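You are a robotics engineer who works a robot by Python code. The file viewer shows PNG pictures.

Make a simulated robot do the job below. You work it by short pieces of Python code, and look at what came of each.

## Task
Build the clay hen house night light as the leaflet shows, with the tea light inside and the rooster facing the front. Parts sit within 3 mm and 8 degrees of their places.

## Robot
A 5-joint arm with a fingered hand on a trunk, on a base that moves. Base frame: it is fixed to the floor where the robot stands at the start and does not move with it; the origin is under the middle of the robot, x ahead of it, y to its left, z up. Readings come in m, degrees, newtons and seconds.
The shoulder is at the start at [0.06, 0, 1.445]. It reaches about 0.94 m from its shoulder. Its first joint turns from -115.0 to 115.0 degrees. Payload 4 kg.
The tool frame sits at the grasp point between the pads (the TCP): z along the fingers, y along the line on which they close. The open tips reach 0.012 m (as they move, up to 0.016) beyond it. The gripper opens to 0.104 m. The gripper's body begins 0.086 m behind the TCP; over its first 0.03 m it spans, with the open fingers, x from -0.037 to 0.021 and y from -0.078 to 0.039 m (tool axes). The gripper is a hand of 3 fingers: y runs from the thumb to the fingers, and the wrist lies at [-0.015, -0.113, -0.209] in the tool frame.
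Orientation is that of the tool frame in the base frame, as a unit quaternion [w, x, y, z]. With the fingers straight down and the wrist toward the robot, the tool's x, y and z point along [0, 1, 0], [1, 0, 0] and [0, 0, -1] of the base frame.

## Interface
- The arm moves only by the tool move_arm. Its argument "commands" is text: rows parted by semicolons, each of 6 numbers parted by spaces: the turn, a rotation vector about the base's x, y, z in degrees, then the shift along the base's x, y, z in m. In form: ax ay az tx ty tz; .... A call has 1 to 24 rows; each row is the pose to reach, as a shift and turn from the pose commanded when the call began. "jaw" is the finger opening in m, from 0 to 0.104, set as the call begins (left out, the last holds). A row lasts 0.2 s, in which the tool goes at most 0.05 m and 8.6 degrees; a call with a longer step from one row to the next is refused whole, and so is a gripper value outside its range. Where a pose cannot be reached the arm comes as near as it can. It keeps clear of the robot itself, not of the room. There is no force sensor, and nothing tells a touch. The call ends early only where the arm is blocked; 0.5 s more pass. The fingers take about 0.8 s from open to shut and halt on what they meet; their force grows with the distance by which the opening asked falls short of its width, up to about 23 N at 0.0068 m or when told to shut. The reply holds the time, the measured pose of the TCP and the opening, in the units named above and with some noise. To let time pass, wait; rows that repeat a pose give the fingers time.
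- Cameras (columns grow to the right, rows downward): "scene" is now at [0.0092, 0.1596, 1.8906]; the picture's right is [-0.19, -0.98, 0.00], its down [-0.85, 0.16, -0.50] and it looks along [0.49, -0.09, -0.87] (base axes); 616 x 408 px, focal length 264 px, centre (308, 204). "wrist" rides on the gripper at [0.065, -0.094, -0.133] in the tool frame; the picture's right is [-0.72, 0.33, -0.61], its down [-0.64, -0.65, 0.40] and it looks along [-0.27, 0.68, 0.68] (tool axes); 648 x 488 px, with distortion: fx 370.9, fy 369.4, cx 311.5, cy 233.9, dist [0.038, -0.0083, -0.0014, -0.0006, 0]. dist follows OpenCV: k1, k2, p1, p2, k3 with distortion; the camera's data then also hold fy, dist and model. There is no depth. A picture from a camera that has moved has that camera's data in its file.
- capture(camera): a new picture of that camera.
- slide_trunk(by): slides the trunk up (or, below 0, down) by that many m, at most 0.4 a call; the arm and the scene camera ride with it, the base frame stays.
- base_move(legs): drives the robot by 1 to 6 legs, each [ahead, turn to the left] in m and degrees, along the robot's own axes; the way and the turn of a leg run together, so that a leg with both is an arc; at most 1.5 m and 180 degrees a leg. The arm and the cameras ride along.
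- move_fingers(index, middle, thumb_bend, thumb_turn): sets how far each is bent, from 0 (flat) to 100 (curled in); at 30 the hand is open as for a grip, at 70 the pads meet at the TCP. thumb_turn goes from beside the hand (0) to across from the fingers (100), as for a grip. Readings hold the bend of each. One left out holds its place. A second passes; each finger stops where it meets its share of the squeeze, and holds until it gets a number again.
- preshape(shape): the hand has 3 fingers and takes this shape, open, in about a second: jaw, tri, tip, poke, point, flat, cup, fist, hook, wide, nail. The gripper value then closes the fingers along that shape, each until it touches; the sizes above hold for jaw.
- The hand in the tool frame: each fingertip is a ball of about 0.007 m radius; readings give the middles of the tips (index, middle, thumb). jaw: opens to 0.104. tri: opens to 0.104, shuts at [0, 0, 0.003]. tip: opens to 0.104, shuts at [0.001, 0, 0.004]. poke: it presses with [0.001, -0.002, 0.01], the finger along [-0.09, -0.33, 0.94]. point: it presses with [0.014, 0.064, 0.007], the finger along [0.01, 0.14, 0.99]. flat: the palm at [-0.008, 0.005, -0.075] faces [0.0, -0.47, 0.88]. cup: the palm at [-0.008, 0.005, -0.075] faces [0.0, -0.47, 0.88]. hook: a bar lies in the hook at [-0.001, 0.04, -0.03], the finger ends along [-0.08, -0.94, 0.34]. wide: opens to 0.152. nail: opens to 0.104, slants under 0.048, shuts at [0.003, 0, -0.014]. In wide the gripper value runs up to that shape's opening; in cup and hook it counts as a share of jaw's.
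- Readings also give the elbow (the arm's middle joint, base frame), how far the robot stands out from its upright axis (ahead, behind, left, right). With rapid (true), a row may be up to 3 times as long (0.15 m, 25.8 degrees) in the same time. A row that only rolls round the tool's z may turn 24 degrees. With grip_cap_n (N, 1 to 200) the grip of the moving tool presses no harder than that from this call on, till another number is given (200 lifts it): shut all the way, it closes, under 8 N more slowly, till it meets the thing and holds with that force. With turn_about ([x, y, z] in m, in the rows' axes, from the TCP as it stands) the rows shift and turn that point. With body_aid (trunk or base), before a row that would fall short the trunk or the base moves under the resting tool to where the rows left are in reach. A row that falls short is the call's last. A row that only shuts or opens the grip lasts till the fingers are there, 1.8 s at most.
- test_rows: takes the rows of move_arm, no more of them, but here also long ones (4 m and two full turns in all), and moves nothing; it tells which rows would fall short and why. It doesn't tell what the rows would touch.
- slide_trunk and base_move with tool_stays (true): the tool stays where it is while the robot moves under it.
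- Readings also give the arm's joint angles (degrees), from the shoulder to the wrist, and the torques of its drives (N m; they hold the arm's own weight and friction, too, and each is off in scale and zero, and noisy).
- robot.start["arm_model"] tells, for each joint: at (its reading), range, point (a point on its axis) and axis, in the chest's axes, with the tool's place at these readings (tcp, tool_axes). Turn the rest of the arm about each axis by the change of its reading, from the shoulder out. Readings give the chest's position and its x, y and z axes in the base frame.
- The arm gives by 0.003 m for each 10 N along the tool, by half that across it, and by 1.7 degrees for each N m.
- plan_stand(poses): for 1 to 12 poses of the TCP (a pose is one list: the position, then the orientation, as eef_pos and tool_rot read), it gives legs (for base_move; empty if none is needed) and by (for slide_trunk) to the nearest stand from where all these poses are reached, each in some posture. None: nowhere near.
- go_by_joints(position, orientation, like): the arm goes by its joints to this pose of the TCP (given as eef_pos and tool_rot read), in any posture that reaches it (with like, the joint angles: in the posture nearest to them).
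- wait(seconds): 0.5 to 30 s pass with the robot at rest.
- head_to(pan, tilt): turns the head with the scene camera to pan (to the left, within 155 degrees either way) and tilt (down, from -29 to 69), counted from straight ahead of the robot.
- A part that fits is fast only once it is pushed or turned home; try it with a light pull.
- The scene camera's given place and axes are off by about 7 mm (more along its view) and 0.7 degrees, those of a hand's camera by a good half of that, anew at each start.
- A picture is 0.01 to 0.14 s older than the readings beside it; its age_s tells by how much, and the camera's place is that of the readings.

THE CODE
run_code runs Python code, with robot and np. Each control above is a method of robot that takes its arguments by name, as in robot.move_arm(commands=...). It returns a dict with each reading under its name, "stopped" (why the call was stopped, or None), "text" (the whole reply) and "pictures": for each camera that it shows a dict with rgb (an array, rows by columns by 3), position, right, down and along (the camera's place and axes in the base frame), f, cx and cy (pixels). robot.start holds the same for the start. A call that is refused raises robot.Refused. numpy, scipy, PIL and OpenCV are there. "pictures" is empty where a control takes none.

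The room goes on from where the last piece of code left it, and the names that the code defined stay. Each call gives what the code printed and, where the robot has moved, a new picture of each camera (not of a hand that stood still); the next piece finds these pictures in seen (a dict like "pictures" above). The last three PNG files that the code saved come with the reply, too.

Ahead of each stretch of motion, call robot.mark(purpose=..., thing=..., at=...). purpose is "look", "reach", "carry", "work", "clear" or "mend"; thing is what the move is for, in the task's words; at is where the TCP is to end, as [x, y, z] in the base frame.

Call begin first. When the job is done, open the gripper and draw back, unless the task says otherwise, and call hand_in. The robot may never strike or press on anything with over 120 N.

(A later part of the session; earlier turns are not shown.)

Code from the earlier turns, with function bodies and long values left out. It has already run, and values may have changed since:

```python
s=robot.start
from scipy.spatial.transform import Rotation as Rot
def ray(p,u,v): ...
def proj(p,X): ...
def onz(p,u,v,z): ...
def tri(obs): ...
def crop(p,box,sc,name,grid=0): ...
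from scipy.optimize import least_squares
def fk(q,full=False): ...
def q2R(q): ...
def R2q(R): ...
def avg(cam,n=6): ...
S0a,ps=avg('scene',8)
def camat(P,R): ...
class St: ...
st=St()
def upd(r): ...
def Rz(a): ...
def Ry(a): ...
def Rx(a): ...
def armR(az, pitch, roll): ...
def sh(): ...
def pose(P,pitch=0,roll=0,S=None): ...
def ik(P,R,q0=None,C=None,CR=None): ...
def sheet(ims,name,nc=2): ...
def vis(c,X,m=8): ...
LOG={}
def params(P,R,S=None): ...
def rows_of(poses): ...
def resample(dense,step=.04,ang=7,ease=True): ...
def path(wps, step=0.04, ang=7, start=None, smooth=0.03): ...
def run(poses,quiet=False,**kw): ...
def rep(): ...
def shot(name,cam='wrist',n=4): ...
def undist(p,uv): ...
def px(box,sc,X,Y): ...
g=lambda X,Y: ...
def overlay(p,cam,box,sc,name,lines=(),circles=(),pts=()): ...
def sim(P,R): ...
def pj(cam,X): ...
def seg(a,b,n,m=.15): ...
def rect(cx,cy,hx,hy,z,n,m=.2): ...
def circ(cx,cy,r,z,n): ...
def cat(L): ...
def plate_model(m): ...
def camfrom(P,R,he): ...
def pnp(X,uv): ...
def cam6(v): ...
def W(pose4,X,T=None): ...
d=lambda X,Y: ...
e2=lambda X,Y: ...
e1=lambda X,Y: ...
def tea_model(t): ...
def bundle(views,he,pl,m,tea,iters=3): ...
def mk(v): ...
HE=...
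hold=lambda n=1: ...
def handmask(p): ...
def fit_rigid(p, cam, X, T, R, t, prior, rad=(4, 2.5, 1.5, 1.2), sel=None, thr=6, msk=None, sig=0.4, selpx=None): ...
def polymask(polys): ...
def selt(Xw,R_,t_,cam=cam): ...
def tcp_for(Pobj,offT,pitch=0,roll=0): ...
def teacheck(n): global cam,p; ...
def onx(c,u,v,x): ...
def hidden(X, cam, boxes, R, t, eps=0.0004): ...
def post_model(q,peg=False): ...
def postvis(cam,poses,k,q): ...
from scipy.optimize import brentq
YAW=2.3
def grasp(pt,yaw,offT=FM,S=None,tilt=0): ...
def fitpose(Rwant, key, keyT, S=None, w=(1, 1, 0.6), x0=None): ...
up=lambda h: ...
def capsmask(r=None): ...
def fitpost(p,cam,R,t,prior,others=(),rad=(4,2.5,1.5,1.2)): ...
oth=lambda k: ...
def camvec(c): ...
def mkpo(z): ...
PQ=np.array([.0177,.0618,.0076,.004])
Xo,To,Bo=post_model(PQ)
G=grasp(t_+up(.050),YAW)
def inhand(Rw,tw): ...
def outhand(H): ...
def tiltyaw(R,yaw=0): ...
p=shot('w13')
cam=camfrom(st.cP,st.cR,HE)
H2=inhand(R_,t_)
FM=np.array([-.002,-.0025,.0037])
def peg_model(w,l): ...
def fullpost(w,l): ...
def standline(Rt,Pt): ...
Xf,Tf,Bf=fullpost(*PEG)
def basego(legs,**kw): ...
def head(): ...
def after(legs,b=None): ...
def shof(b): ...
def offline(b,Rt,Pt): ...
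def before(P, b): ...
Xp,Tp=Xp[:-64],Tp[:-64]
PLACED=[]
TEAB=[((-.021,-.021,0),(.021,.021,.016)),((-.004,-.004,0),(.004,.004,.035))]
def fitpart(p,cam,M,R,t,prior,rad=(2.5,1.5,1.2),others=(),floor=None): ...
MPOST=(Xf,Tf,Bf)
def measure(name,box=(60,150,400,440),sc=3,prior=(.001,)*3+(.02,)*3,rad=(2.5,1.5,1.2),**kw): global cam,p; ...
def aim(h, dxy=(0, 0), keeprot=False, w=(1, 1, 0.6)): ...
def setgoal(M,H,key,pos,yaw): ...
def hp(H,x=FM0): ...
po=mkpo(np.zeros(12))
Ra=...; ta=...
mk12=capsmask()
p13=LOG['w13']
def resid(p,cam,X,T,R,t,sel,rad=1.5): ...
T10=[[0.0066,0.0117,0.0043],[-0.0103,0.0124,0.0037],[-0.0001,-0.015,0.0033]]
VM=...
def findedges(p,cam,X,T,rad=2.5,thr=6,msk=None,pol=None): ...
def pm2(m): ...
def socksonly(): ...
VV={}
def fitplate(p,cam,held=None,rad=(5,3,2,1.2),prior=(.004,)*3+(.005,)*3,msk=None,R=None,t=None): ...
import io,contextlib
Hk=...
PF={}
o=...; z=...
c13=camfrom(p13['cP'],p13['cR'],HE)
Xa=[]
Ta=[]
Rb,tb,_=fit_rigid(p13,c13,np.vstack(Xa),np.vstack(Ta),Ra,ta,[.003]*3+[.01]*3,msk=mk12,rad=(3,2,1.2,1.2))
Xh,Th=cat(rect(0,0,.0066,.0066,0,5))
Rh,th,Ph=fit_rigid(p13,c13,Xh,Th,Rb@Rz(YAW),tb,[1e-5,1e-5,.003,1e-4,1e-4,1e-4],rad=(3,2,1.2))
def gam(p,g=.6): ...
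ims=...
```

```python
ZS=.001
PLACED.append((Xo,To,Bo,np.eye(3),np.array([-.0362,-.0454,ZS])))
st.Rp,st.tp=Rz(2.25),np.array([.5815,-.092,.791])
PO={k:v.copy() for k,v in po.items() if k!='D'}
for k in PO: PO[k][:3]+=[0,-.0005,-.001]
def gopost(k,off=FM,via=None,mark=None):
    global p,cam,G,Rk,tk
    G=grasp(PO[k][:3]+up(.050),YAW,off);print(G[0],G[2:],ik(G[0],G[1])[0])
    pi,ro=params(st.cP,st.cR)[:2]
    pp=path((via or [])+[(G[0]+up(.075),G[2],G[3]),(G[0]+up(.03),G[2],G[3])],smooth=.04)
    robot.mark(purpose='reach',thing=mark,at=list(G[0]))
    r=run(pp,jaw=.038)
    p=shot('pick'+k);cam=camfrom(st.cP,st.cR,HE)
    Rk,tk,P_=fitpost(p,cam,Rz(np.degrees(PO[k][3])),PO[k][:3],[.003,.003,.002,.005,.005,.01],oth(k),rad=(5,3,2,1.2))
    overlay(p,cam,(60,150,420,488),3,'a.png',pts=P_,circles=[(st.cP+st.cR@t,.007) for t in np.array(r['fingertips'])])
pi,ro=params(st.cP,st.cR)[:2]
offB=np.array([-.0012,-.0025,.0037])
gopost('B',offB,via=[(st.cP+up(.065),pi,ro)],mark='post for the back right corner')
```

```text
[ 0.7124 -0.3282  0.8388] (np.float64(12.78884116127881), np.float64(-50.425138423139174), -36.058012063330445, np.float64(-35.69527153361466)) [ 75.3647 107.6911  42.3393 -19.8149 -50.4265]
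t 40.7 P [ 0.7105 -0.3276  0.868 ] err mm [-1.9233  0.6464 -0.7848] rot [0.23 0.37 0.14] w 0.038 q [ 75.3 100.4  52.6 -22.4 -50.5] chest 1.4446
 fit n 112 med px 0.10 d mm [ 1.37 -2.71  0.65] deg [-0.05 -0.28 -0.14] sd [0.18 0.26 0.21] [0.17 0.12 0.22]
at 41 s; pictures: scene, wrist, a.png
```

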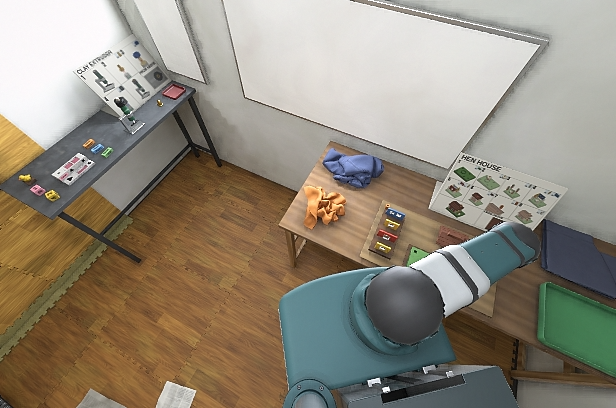

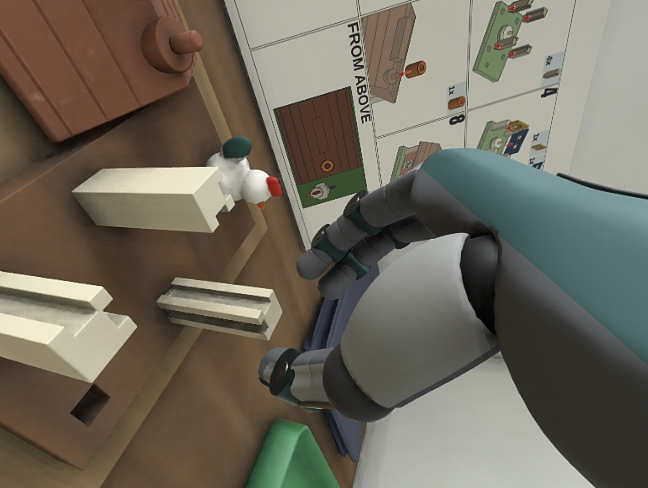

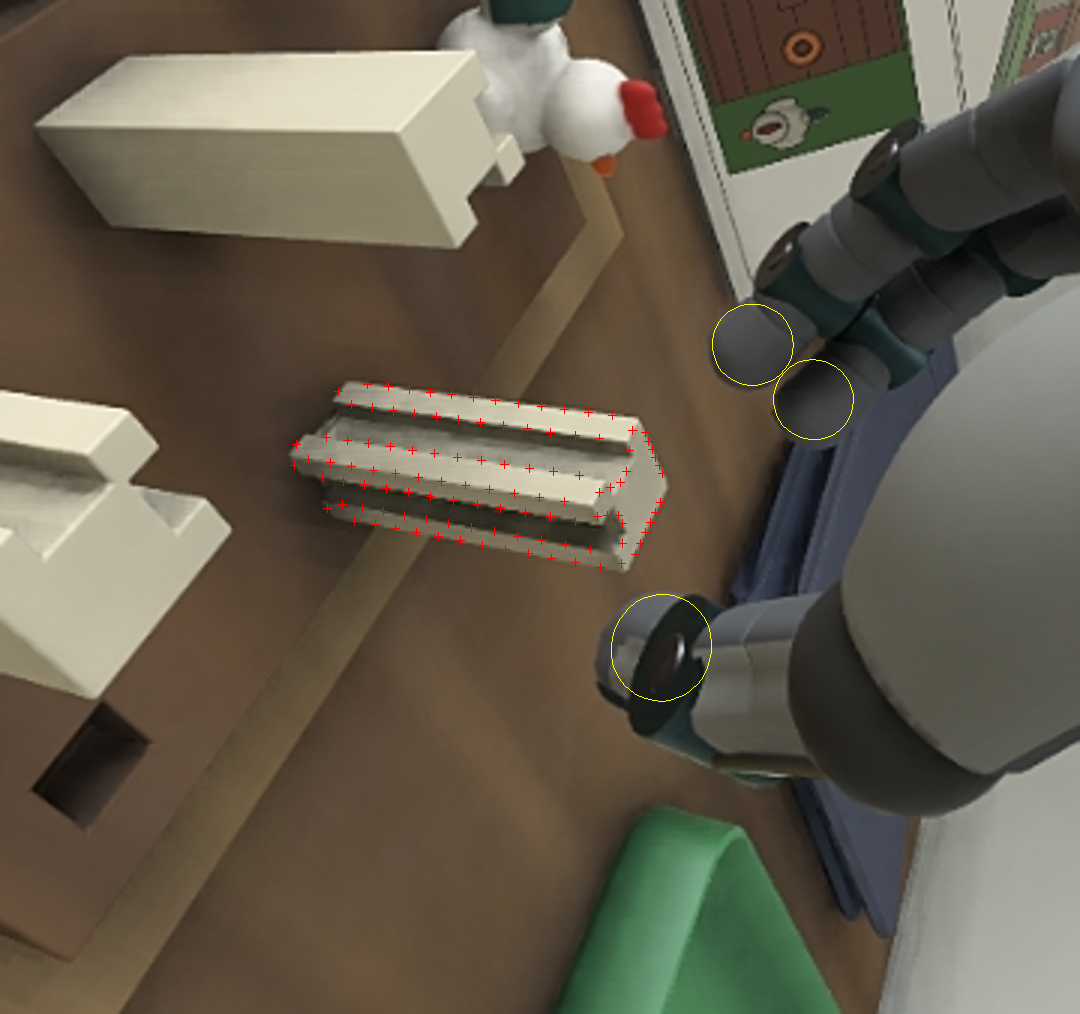

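```python
def takepost(k,off,mark,dest,lift=.085):
    global p,cam,G,Hn
    G=grasp(tk+up(.050),YAW,off)
    r=run(path([(G[0]+up(.015),G[2],G[3]),(G[0],G[2],G[3])],step=.02))
    H0=inhand(Rk,tk)
    r=run(hold(),jaw=0);print(r['fingertips'],r['width'])
    if not .005<r['width']<.02: return
    robot.mark(purpose='carry',thing=mark,at=list(dest))
    P0_=st.cP.copy()
    r=run([pose(P0_+up(h),G[2],G[3]) for h in(.005,.013,.028,.055,lift-.008,lift)])
    p=shot('held'+k);cam=camfrom(st.cP,st.cR,HE)
    Hn=fitheld(H0,MPOST);PO.pop(k)
def fitheld(H0,M,box=(170,230,380,410),tilts=(-4,-2,0,2,4),hg=.05):
    # several starts, best edge support wins
    best=None;R0_,t0_=outhand(H0);g_=t0_+R0_@up(hg)
    for a in tilts:
      for b in(-2,0,2):
        D=Rot.from_rotvec(np.radians([b,a,0])).as_matrix()
        with contextlib.redirect_stdout(io.StringIO()):R_,t_,P_=fitpart(p,cam,M,D@R0_,g_+D@(t0_-g_),[.002]*3+[.04]*3,rad=(4,2.5,1.5,1.0))
        if best is None or len(P_)>len(best[2]):best=R_,t_,P_
    R_,t_,P_=fitpart(p,cam,M,best[0],best[1],[.001]*3+[.03]*3,rad=(1.5,1.2))
    print('turn in hand',tiltyaw(R_@R0_.T),'hp',hp(inhand(R_,t_)),'was',hp(H0))
    overlay(p,cam,box,5,'a.png',pts=P_);return inhand(R_,t_)
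takepost('B',offB,'post for the back right corner',[.621,-.135,.842])
setgoal(MPOST,Hn,[0,0,-.0106],[.036,-.046,ZS],90)
def goalpose(): 
    Rt=st.Rp@st.tR@st.H[0].T;return Rt,st.tp+st.Rp@st.tkey-Rt@(st.H[1]+st.H[0]@st.key)
Rt,Pt=goalpose();print(Pt,standline(Rt,Pt));a=brentq(lambda a:offline(after([[a,0]]),Rt,Pt),-.5,.5);print(a,after([[a,0]]))
```

```text
t 41.5 P [ 0.7134 -0.3285  0.8397] err mm [-0.3951  2.448   0.2762] rot [0.   0.01 0.08] w 0.038 q [ 75.5 107.9  41.9 -19.6 -50.7] chest 1.4447
t 43.0 P [ 0.7138 -0.3281  0.8401] err mm [0.0049 2.848  0.6762] rot [0.   0.01 0.08] w 0.0138 q [ 75.4 107.8  42.1 -19.7 -50.7] chest 1.4446
[[0.0061, 0.0127, 0.004], [-0.0114, 0.0121, 0.0042], [-0.0001, -0.0164, 0.0036]] 0.0138
t 44.7 P [ 0.7133 -0.3306  0.9242] err mm [-0.4951  0.348  -0.2238] rot [-0.07 -0.07  0.1 ] w 0.0122 q [ 75.5  90.1  64.8 -24.7 -50.7] chest 1.4446
 fit n 91 med px 0.09 d mm [-0.29  0.42  0.5 ] deg [ 0.9   0.63 -0.02] sd [0.25 0.35 0.37] [0.54 0.4  0.26]
turn in hand [-0.42  0.43 -6.97] hp [-1.38 -3.83 50.54] was [-0.7  -2.75 50.46]
[ 0.6225 -0.134   0.8444] (array([ 0.492 , -0.0442,  1.0227]), np.float64(-28.294450425675606), np.float64(49.73312658136039))
0.044372037752496984 [ 0.1586  0.0721 39.6647]
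at 45 s; pictures: scene, wrist, a.png
```

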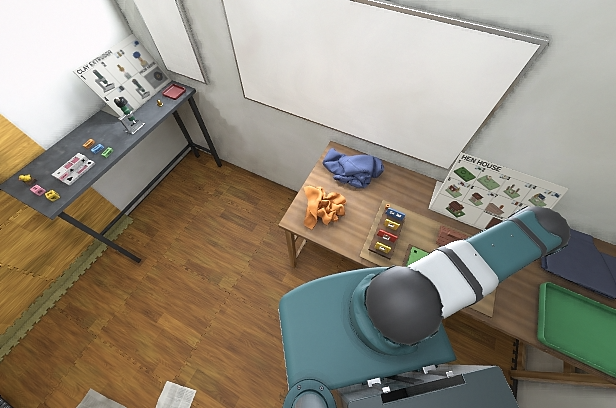

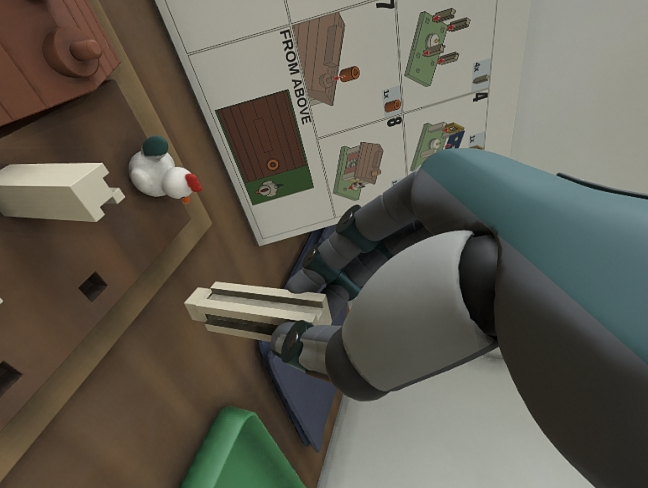

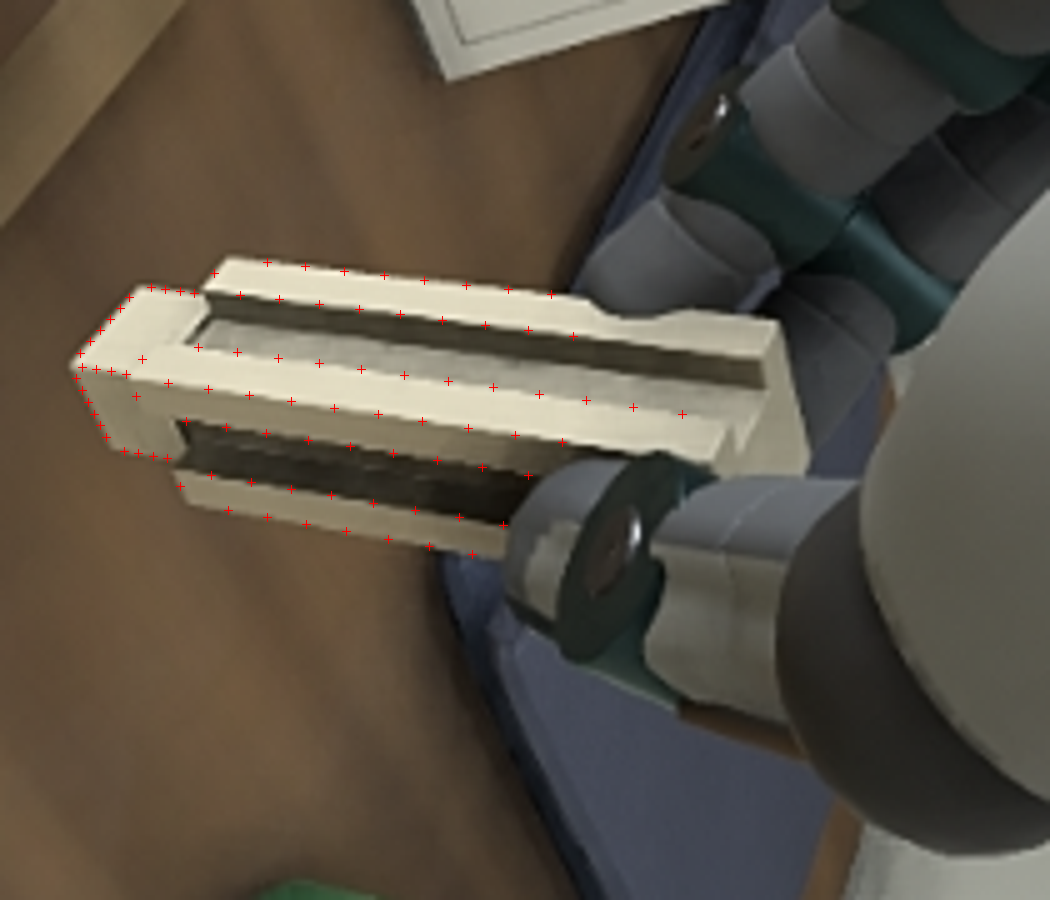

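```python
def carry_straight(zc=.925,name='c'):
    global p,cam
    Rt,Pt=goalpose();a=brentq(lambda a:offline(after([[a,0]]),Rt,Pt),-.8,.8);b=after([[a,0]])
    pi,ro,e,az=params(Pt,Rt,shof(b));Pn=before(np.r_[Pt[:2],zc],b)
    pp=path([(Pn,pi,ro)],step=.045);print(robot.test_rows(commands=rows_of(pp))['text'][:200])
    run(pp);p=shot(name);cam=camfrom(st.cP,st.cR,HE)
    R_,t_,P_=fitpart(p,cam,st.M,*outhand(st.H),[.001]*3+[.03]*3);st.H=inhand(R_,t_)
    Rt,Pt=goalpose();a=brentq(lambda a:offline(after([[a,0]]),Rt,Pt),-.8,.8);print('leg',a)
    basego([[a,0]]);print('off line',offline(after([]),Rt,Pt))
carry_straight(name='cB')
HC=.012   # height of first touch above the seat
A=aim(HC+.010)
r=run(path([A],step=.025))
k=measure('B1')
```

```text
every row is in reach
fingertips at the last pose, as now bent (base frame): [[0.599, -0.157, 0.919], [0.6, -0.169, 0.928], [0.574, -0.164, 0.924]]
t 46.4 P [ 0.5881 -0.1606  0.9254] err mm [-0.2816  1.7691  0.4   ] rot [ 0.1   0.06 -0.03] w 0.0122 q [ 67.8  81.2 107.4 -58.2 -49.8] chest 1.4446
 fit n 90 med px 0.12 d mm [-0.32  0.36  0.23] deg [ 0.    0.09 -0.46] sd [0.25 0.27 0.3 ] [0.25 0.23 0.27]
leg 0.039491947930328064
stopped None base [ 0.1536  0.0694 39.6   ] chest [0.156  0.0703 1.4451] 39.71 sh [0.2022 0.1086 1.445 ]
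t 47.6 P [ 0.6203 -0.1339  0.9249] err mm [ 0.8173  2.1876 -0.238 ] rot [-0.04  0.2   0.11] w 0.0122 q [ 67.8  81.1 107.3 -58.  -50. ] chest 1.4451
off line 0.00163511864697663
 aim [ 0.6228 -0.1343  0.8661] 12.81 -49.91 left [-0.05  0.03 -0.14]
t 48.9 P [ 0.6233 -0.1332  0.8665] err mm [0.5006 1.1378 0.3586] rot [0.34 0.24 0.22] w 0.0122 q [ 67.4  91.   96.7 -57.2 -49.7] chest 1.4458
 fit n 61 med px 0.08 d mm [-0.63 -0.64  0.42] deg [-0.06 -0.06 -0.06] sd [0.18 0.08 0.21] [0.1  0.13 0.08]
 fit n 70 med px 0.10 d mm [ 0.19 -0.14 -0.23] deg [-0.05 -0.01 -0.02] sd [0.14 0.05 0.17] [0.08 0.11 0.07]
 fit n 90 med px 0.12 d mm [-0.1  -0.06 -0.08] deg [0.04 0.22 0.24] sd [0.24 0.26 0.29] [0.24 0.23 0.26]
B1 key off mm [ 0.4   0.73 21.61] turn [0.11 0.32 0.17]
at 49 s; pictures: scene, wrist, a.png
```

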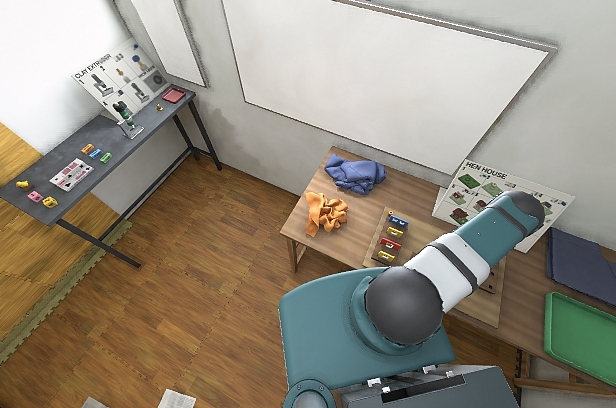

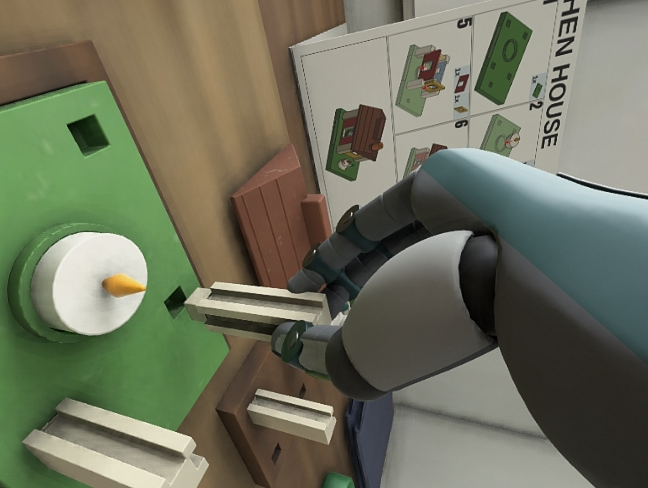

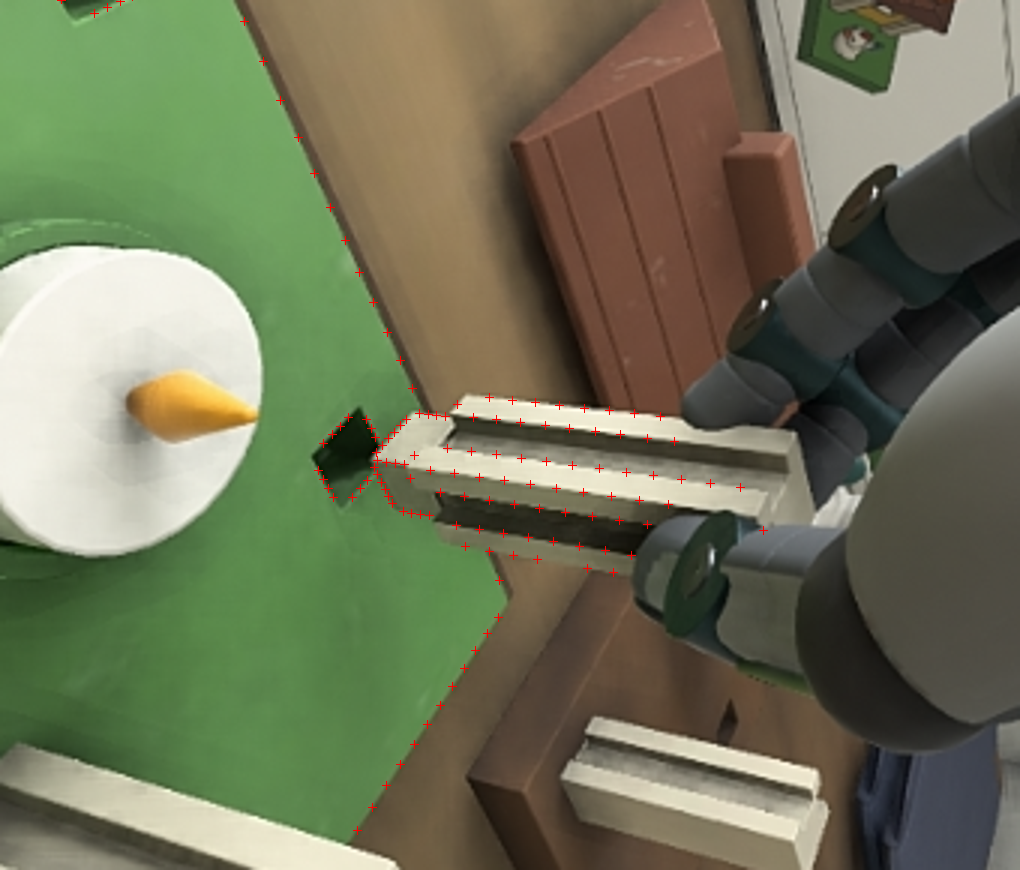

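```python
R5,t5,P5=fitpart(p,cam,(Xo,To,Bo),st.Rp,st.tp+st.Rp@[-.036,-.046,ZS],(.002,)*3+(.02,)*3,rad=(3,2,1.2,1.2));print('FR',(st.Rp.T@(t5-st.tp)-[-.036,-.046,0])*1000,tiltyaw(st.Rp.T@R5))
A=aim(HC+.0012,keeprot=True)
r=run([pose(A[0]+up(.003),A[1],A[2]),pose(*A)]);print(r['joint torques'])
k=measure('B2',box=(150,260,330,350),sc=7)
```

```text
fit n 72 med px 0.11 d mm [ 0.01  0.67 -0.42] deg [-0.36 -0.15 -0.37] sd [0.06 0.19 0.22] [0.22 0.09 0.16]
FR [0.0366 0.6721 0.5793] [-0.37 -0.14 -0.37]
t 49.6 P [ 0.6214 -0.1332  0.8568] err mm [-0.9725  2.0263 -0.9445] rot [0.08 0.24 0.13] w 0.0123 q [ 67.5  92.4  95.1 -57.  -49.8] chest 1.4458
[-0.37, -17.73, 0.1, -0.6, 0.07, -0.78, 0.17]
 fit n 55 med px 0.11 d mm [-0.42  0.57  0.05] deg [0.24 0.01 0.07] sd [0.19 0.08 0.19] [0.09 0.12 0.08]
 fit n 66 med px 0.15 d mm [ 0.   -0.12 -0.07] deg [ 0.03 -0.06  0.01] sd [0.11 0.05 0.12] [0.07 0.1  0.07]
 fit n 91 med px 0.15 d mm [-1.62 -0.22 -0.16] deg [0.09 1.76 2.75] sd [0.22 0.24 0.26] [0.25 0.25 0.27]
B2 key off mm [-1.62 -0.64 13.25] turn [0.12 2.08 2.77]
at 50 s; pictures: scene, wrist, a.png
```

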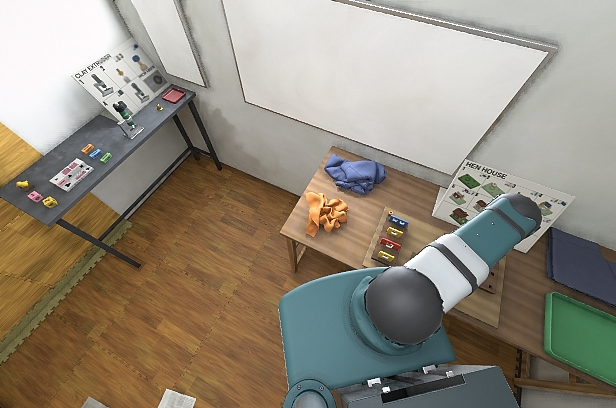

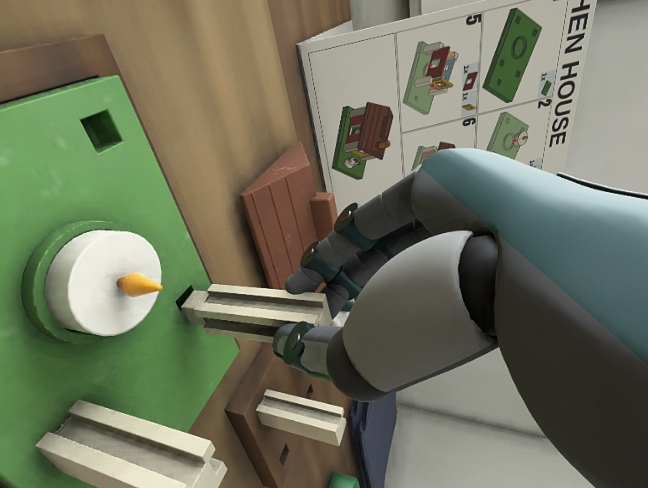

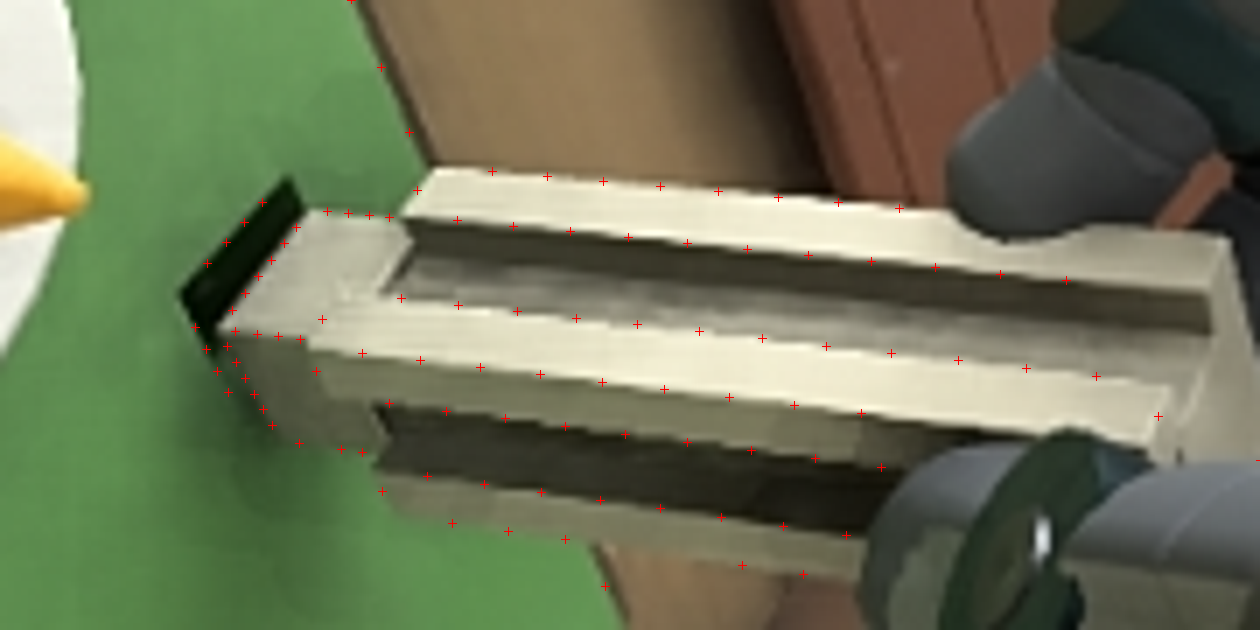

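```python
print(r['fingertips'])
A=aim(HC+.0008,w=(1,1,1))
r=run([pose(*A)]);print(r['joint torques'],r['fingertips'])
k=measure('B3',box=(150,260,330,350),sc=7)
```

```text
[[0.0072, 0.0113, 0.0027], [-0.0099, 0.0117, 0.0041], [-0.0007, -0.0133, 0.0021]]
 aim [ 0.6213 -0.1356  0.8575] 14.62 -47.25 left [ 0.85 -0.46  0.95]
t 50.2 P [ 0.6213 -0.1329  0.8586] err mm [0.0386 2.6958 1.0926] rot [0.05 0.36 0.46] w 0.0122 q [ 67.7  93.2  95.2 -59.7 -47.5] chest 1.4458
[-0.68, -18.16, -0.12, -0.07, 0.04, -0.89, 0.16] [[0.0072, 0.0113, 0.0027], [-0.0099, 0.0117, 0.0041], [-0.0007, -0.0133, 0.0021]]
 fit n 55 med px 0.11 d mm [ 0.1  -0.14 -0.3 ] deg [ 0.12 -0.1  -0.24] sd [0.19 0.08 0.19] [0.09 0.12 0.08]
 fit n 63 med px 0.13 d mm [ 0.21 -0.15 -0.22] deg [-0.05  0.01 -0.02] sd [0.16 0.05 0.15] [0.08 0.1  0.07]
 fit n 90 med px 0.14 d mm [-0.42  0.36  0.33] deg [-0.12  0.05  0.2 ] sd [0.23 0.25 0.26] [0.26 0.24 0.26]
B3 key off mm [-0.5   0.82 13.64] turn [ 0.66 -0.34  1.41]
at 50 s; pictures: scene, wrist, a.png
```

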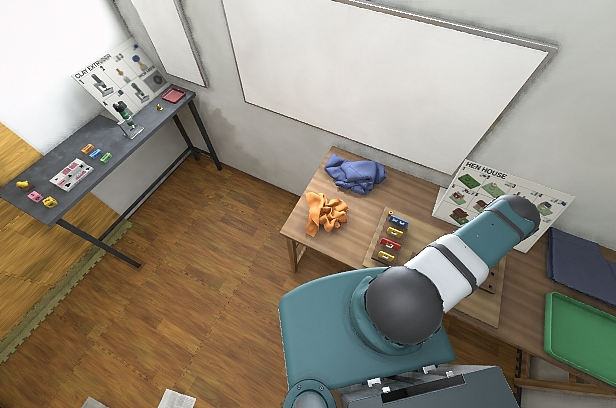

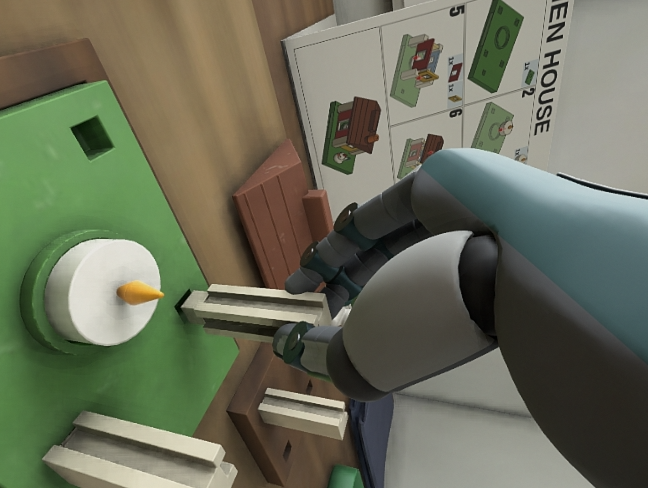

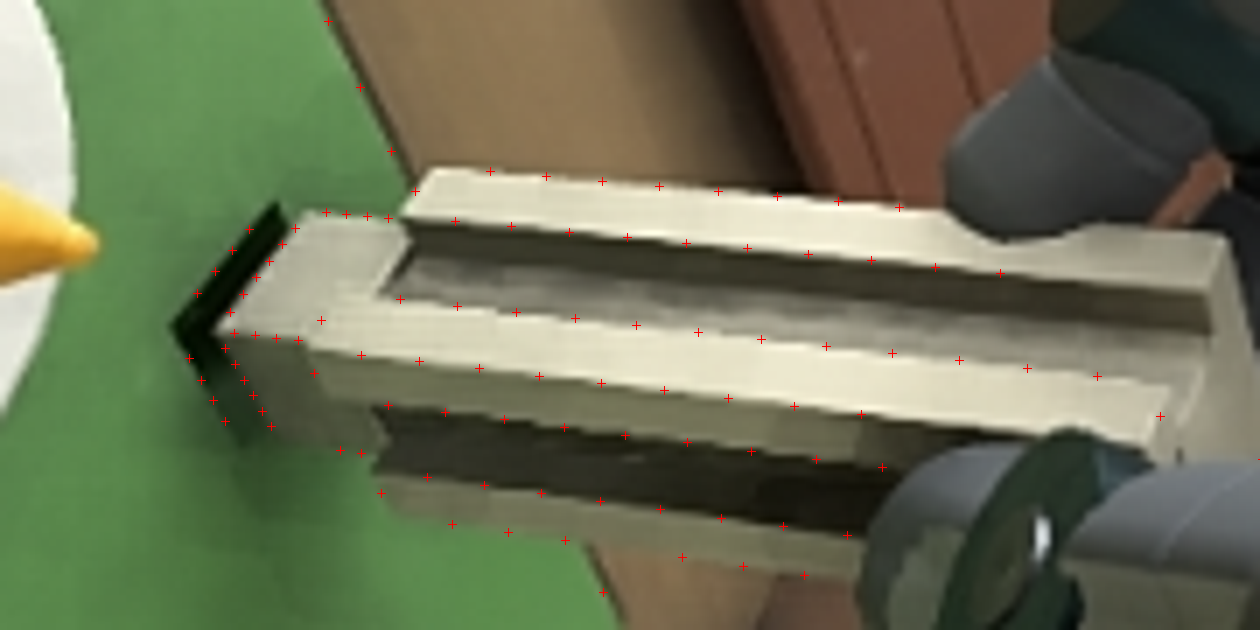

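```python
def enter(d,depths,name,box=(150,260,330,350),sc=7,**kw):
    pi,ro=params(st.cP,st.cR)[:2];P1=st.cP+st.Rp@np.r_[np.array(d)/1000,0]
    r=run([pose(P1+up(-h/1000),pi,ro) for h in depths]);print(r['joint torques'],r['fingertips'])
    return measure(name,box=box,sc=sc,**kw)
k=enter([.3,-.6],[.3,1.8,4.2],'B4')
```

```text
t 51.3 P [ 0.6214 -0.1343  0.853 ] err mm [-0.1822  1.8849 -0.3062] rot [ 0.1   0.19 -0.04] w 0.0122 q [ 67.9  94.   94.2 -59.6 -47.3] chest 1.4458
[-0.44, -17.76, 0.04, -0.77, 0.06, -0.79, 0.19] [[0.0084, 0.0122, 0.0028], [-0.0099, 0.0117, 0.0041], [0.0006, -0.0134, 0.0024]]
 fit n 51 med px 0.12 d mm [-0.35  1.06  0.58] deg [-0.01  0.07  0.22] sd [0.24 0.09 0.22] [0.1  0.13 0.09]
 fit n 60 med px 0.12 d mm [ 0.35 -0.18 -0.36] deg [-0.1  -0.01 -0.03] sd [0.18 0.05 0.15] [0.08 0.1  0.07]
 fit n 74 med px 0.10 d mm [ 0.35  0.69 -0.52] deg [ 0.38 -0.35 -0.64] sd [0.24 0.26 0.29] [0.32 0.31 0.28]
B4 key off mm [ 0.04 -0.05  8.65] turn [ 1.12 -0.77  0.53]
at 51 s; pictures: scene, wrist, a.png
```

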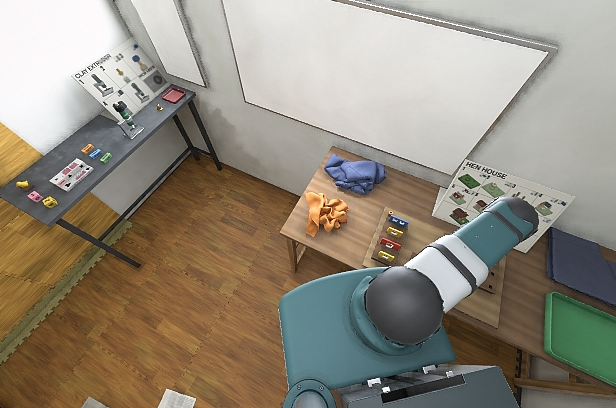

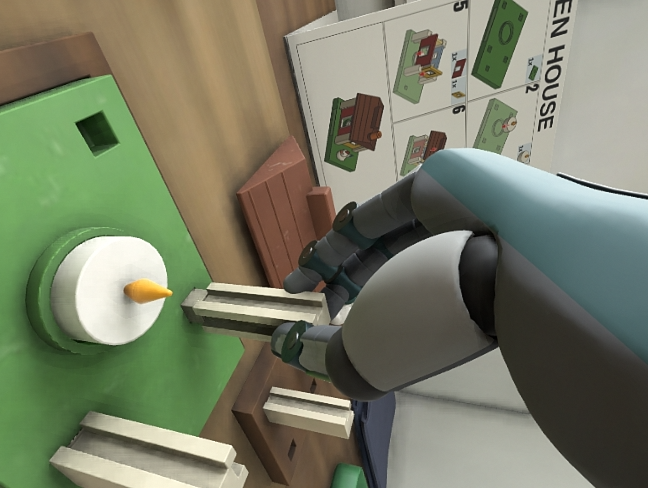

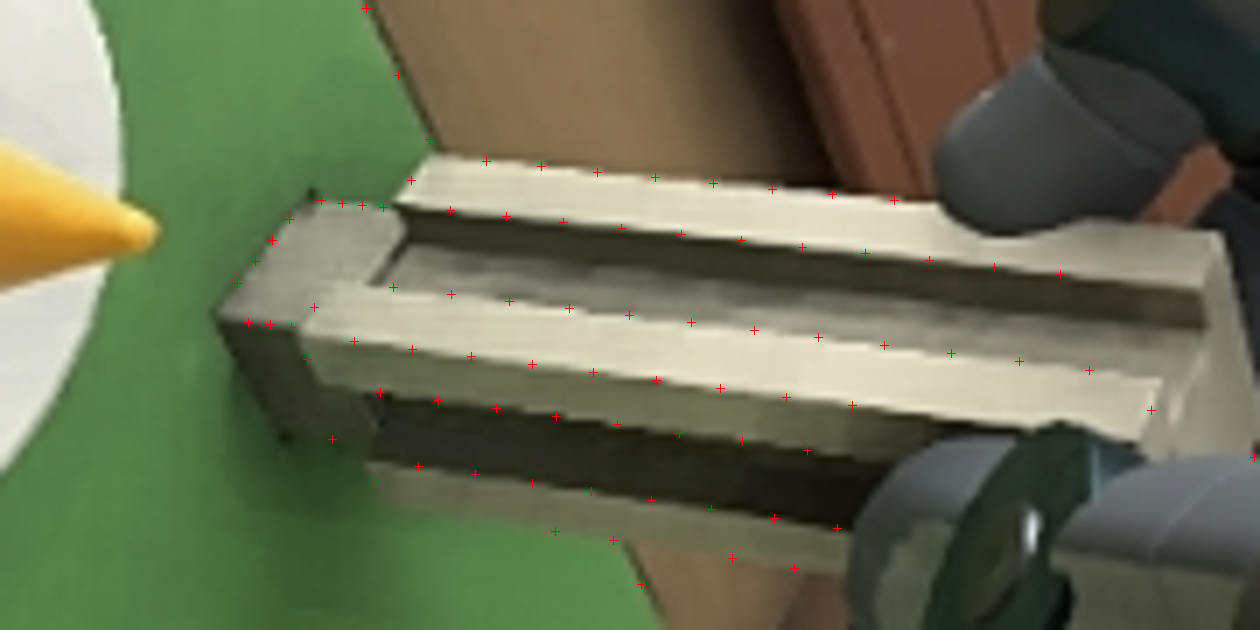

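```python
def seat_release(k,mark,name,jaw=.038,extra=2.2,**kw):
    global p,cam
    robot.mark(purpose='work',thing=mark,at=list(st.cP+up(-k[2])))
    tp0,Rp0=st.tp.copy(),st.Rp.copy();h=k[2]*1000
    k2=enter([0,0],[h*.4,h*.85,h+extra],name,**kw)
    if k2[2]>.001: print('NOT SEATED');return False
    st.tp,st.Rp=tp0,Rp0
    robot.mark(purpose='clear',thing=mark,at=list(st.cP+up(.06)))
    pi,ro=params(st.cP,st.cR)[:2]
    r=run([pose(st.cP+up(extra/1000*.6),pi,ro)]*2,jaw=jaw);return True
def settle_check(name,pos,yaw,M):
    global p,cam
    p=shot(name);cam=camfrom(st.cP,st.cR,HE);Ro,to=st.Rp@Rz(yaw),st.tp+st.Rp@pos
    Rp,tp,P1=fitplate(p,cam,(M[2],Ro,to))
    R5,t5,P5=fitpart(p,cam,M,Rp@Rz(yaw),tp+Rp@pos,(.002,)*3+(.02,)*3,rad=(3,2,1.2,1.2),others=[(q[2],Rp@q[3],tp+Rp@q[4]) for q in PLACED])
    d=Rp.T@(t5-tp);print(name,'placed off',((d-pos)*1000).round(2),tiltyaw(Rp.T@R5,yaw));return d,Rp.T@R5
if seat_release(k,'post for the back right corner','B5'):
    d,R=settle_check('B6',np.array([.036,-.046,ZS]),90,(Xo,To,Bo))
    PLACED.append((Xo,To,Bo,Rz(90),np.r_[d[:2],ZS]))
    for k_ in PO: PO[k_][:3]+=[.0005,-.0015,0]
    pi,ro=params(st.cP,st.cR)[:2]
    gopost('C',FM,via=[(st.cP+up(.06),pi,ro)],mark='post for the back left corner')
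```

```text
t 52.1 P [ 0.6212 -0.1352  0.8453] err mm [-0.3822  0.9849  2.8459] rot [ 0.1   0.19 -0.04] w 0.0122 q [ 67.9  95.5  92.3 -59.2 -47.3] chest 1.4459
[-0.14, -16.22, 0.04, -0.01, 0.12, -0.49, 0.2] [[0.0084, 0.0122, 0.0028], [-0.0099, 0.0117, 0.0041], [0.0006, -0.0134, 0.0024]]
 fit n 47 med px 0.14 d mm [-0.66  0.45 -1.81] deg [0.03 0.08 0.01] sd [0.28 0.09 0.23] [0.11 0.13 0.1 ]
 fit n 56 med px 0.13 d mm [ 0.38 -0.2  -0.31] deg [-0.09  0.05  0.01] sd [0.22 0.05 0.17] [0.09 0.11 0.08]
 fit n 67 med px 0.10 d mm [-0.06  0.12 -0.01] deg [-0.12 -0.08  0.13] sd [0.26 0.28 0.25] [0.62 0.58 0.28]
B5 key off mm [ 0.25 -0.23 -0.05] turn [ 1.06 -0.98  0.65]
t 53.0 P [ 0.621 -0.135  0.845] err mm [-0.5822  1.1849  1.2259] rot [ 0.1   0.19 -0.04] w 0.0345 q [ 67.9  95.5  92.3 -59.2 -47.3] chest 1.4458
 fit n 46 med px 0.14 d mm [-0.33  0.26 -0.32] deg [-0.03  0.08 -0.05] sd [0.28 0.09 0.22] [0.1  0.12 0.09]
 fit n 57 med px 0.16 d mm [ 0.31 -0.19 -0.19] deg [-0.06  0.11  0.03] sd [0.21 0.05 0.16] [0.08 0.11 0.07]
 fit n 109 med px 0.11 d mm [-0.47  0.21 -0.25] deg [-0.06 -0.3   1.6 ] sd [0.19 0.21 0.14] [0.21 0.18 0.23]
B6 placed off [-0.47  0.23 -0.25] [-0.07 -0.29  1.6 ]
[ 0.6501 -0.2615  0.8381] (np.float64(14.562589975730987), np.float64(-53.266502135332864), -38.88218210076549, np.float64(-37.496273519056594)) [ 77.1952  98.9874  72.6485 -43.1982 -53.2686]
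t 54.8 P [ 0.6505 -0.2616  0.8688] err mm [ 0.3669 -0.1203  0.6752] rot [-0.04  0.25  0.11] w 0.0392 q [ 77.2  93.   80.  -44.4 -53.4] chest 1.4459
 fit n 91 med px 0.09 d mm [-0.37  0.73 -1.29] deg [ 0.04 -0.18 -0.11] sd [0.16 0.24 0.21] [0.17 0.12 0.23]
at 55 s; pictures: scene, wrist, a.png
```

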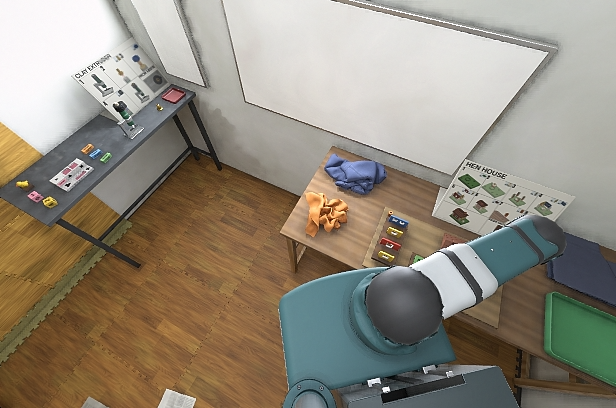

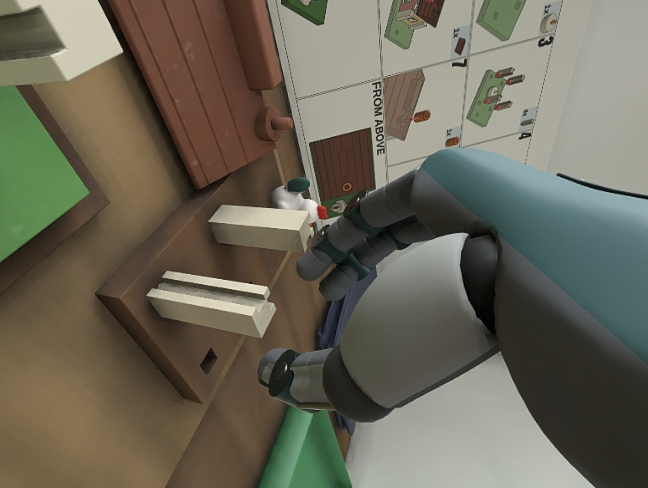

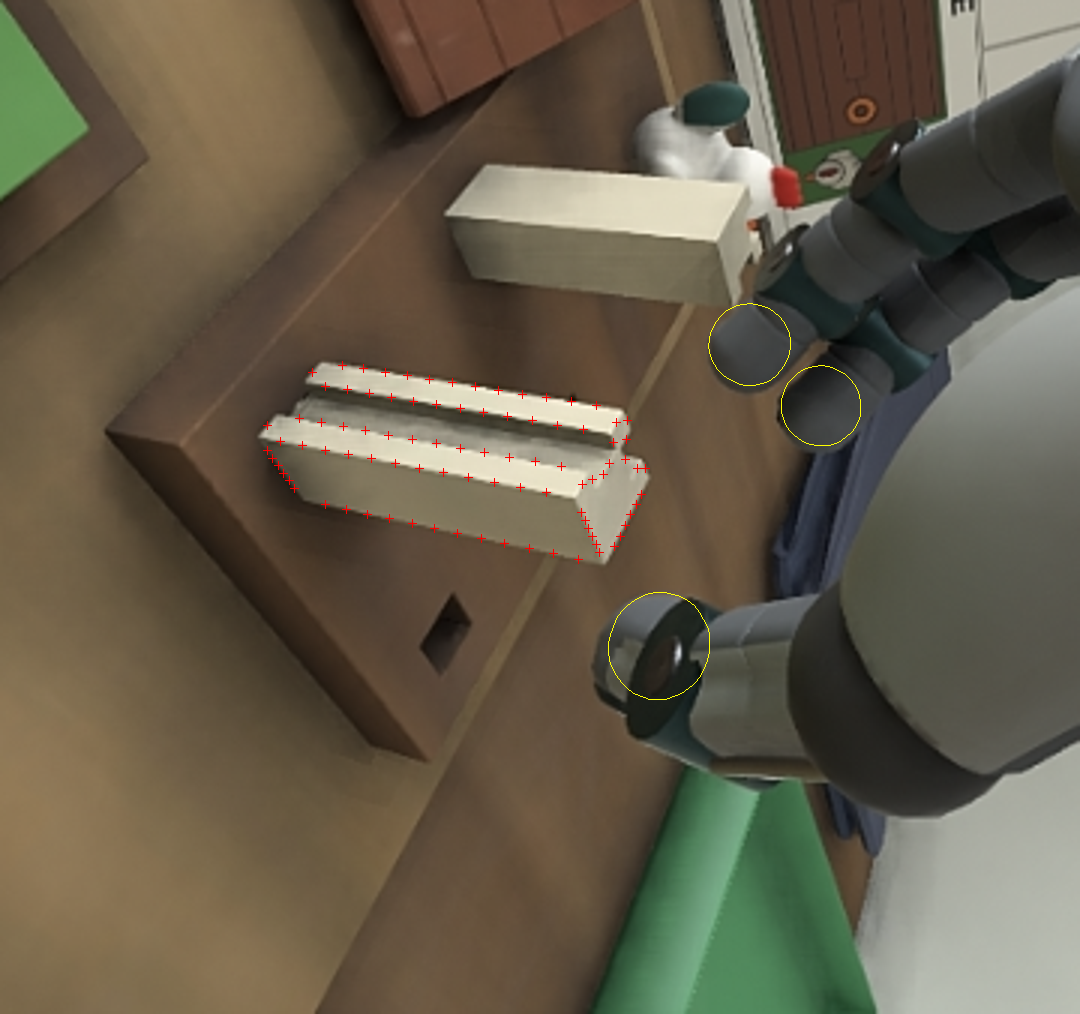

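```python
import os
print(os.listdir('.')[:40])
sp,_=avg('scene',6);LOG['sC']=sp
print(cam['position'],proj(sp,cam['position']),proj(sp,st.cP))
u,v=proj(sp,cam['position'])[0].astype(int)
crop(sp,(u-45,v-45,u+45,v+45),12,'a.png',10)
c0=camfrom(np.array(s['eef_pos']),q2R(s['tool_rot']),HE);u,v=proj(S0a,c0['position'])[0].astype(int);print(u,v)
crop(S0a,(u-35,v-35,u+35,v+35),12,'b.png',10)
```

```text
['now.json', '.link', '.new', 'a.png', '.mark', 'c.png', '.shown', 'printed.txt', 'pics', 'b.png']
[ 0.5522 -0.1294  0.9298] [[450.7481 269.4998]] [[483.4197 268.4053]]
396 256
at 55 s; pictures: a.png, b.png
```

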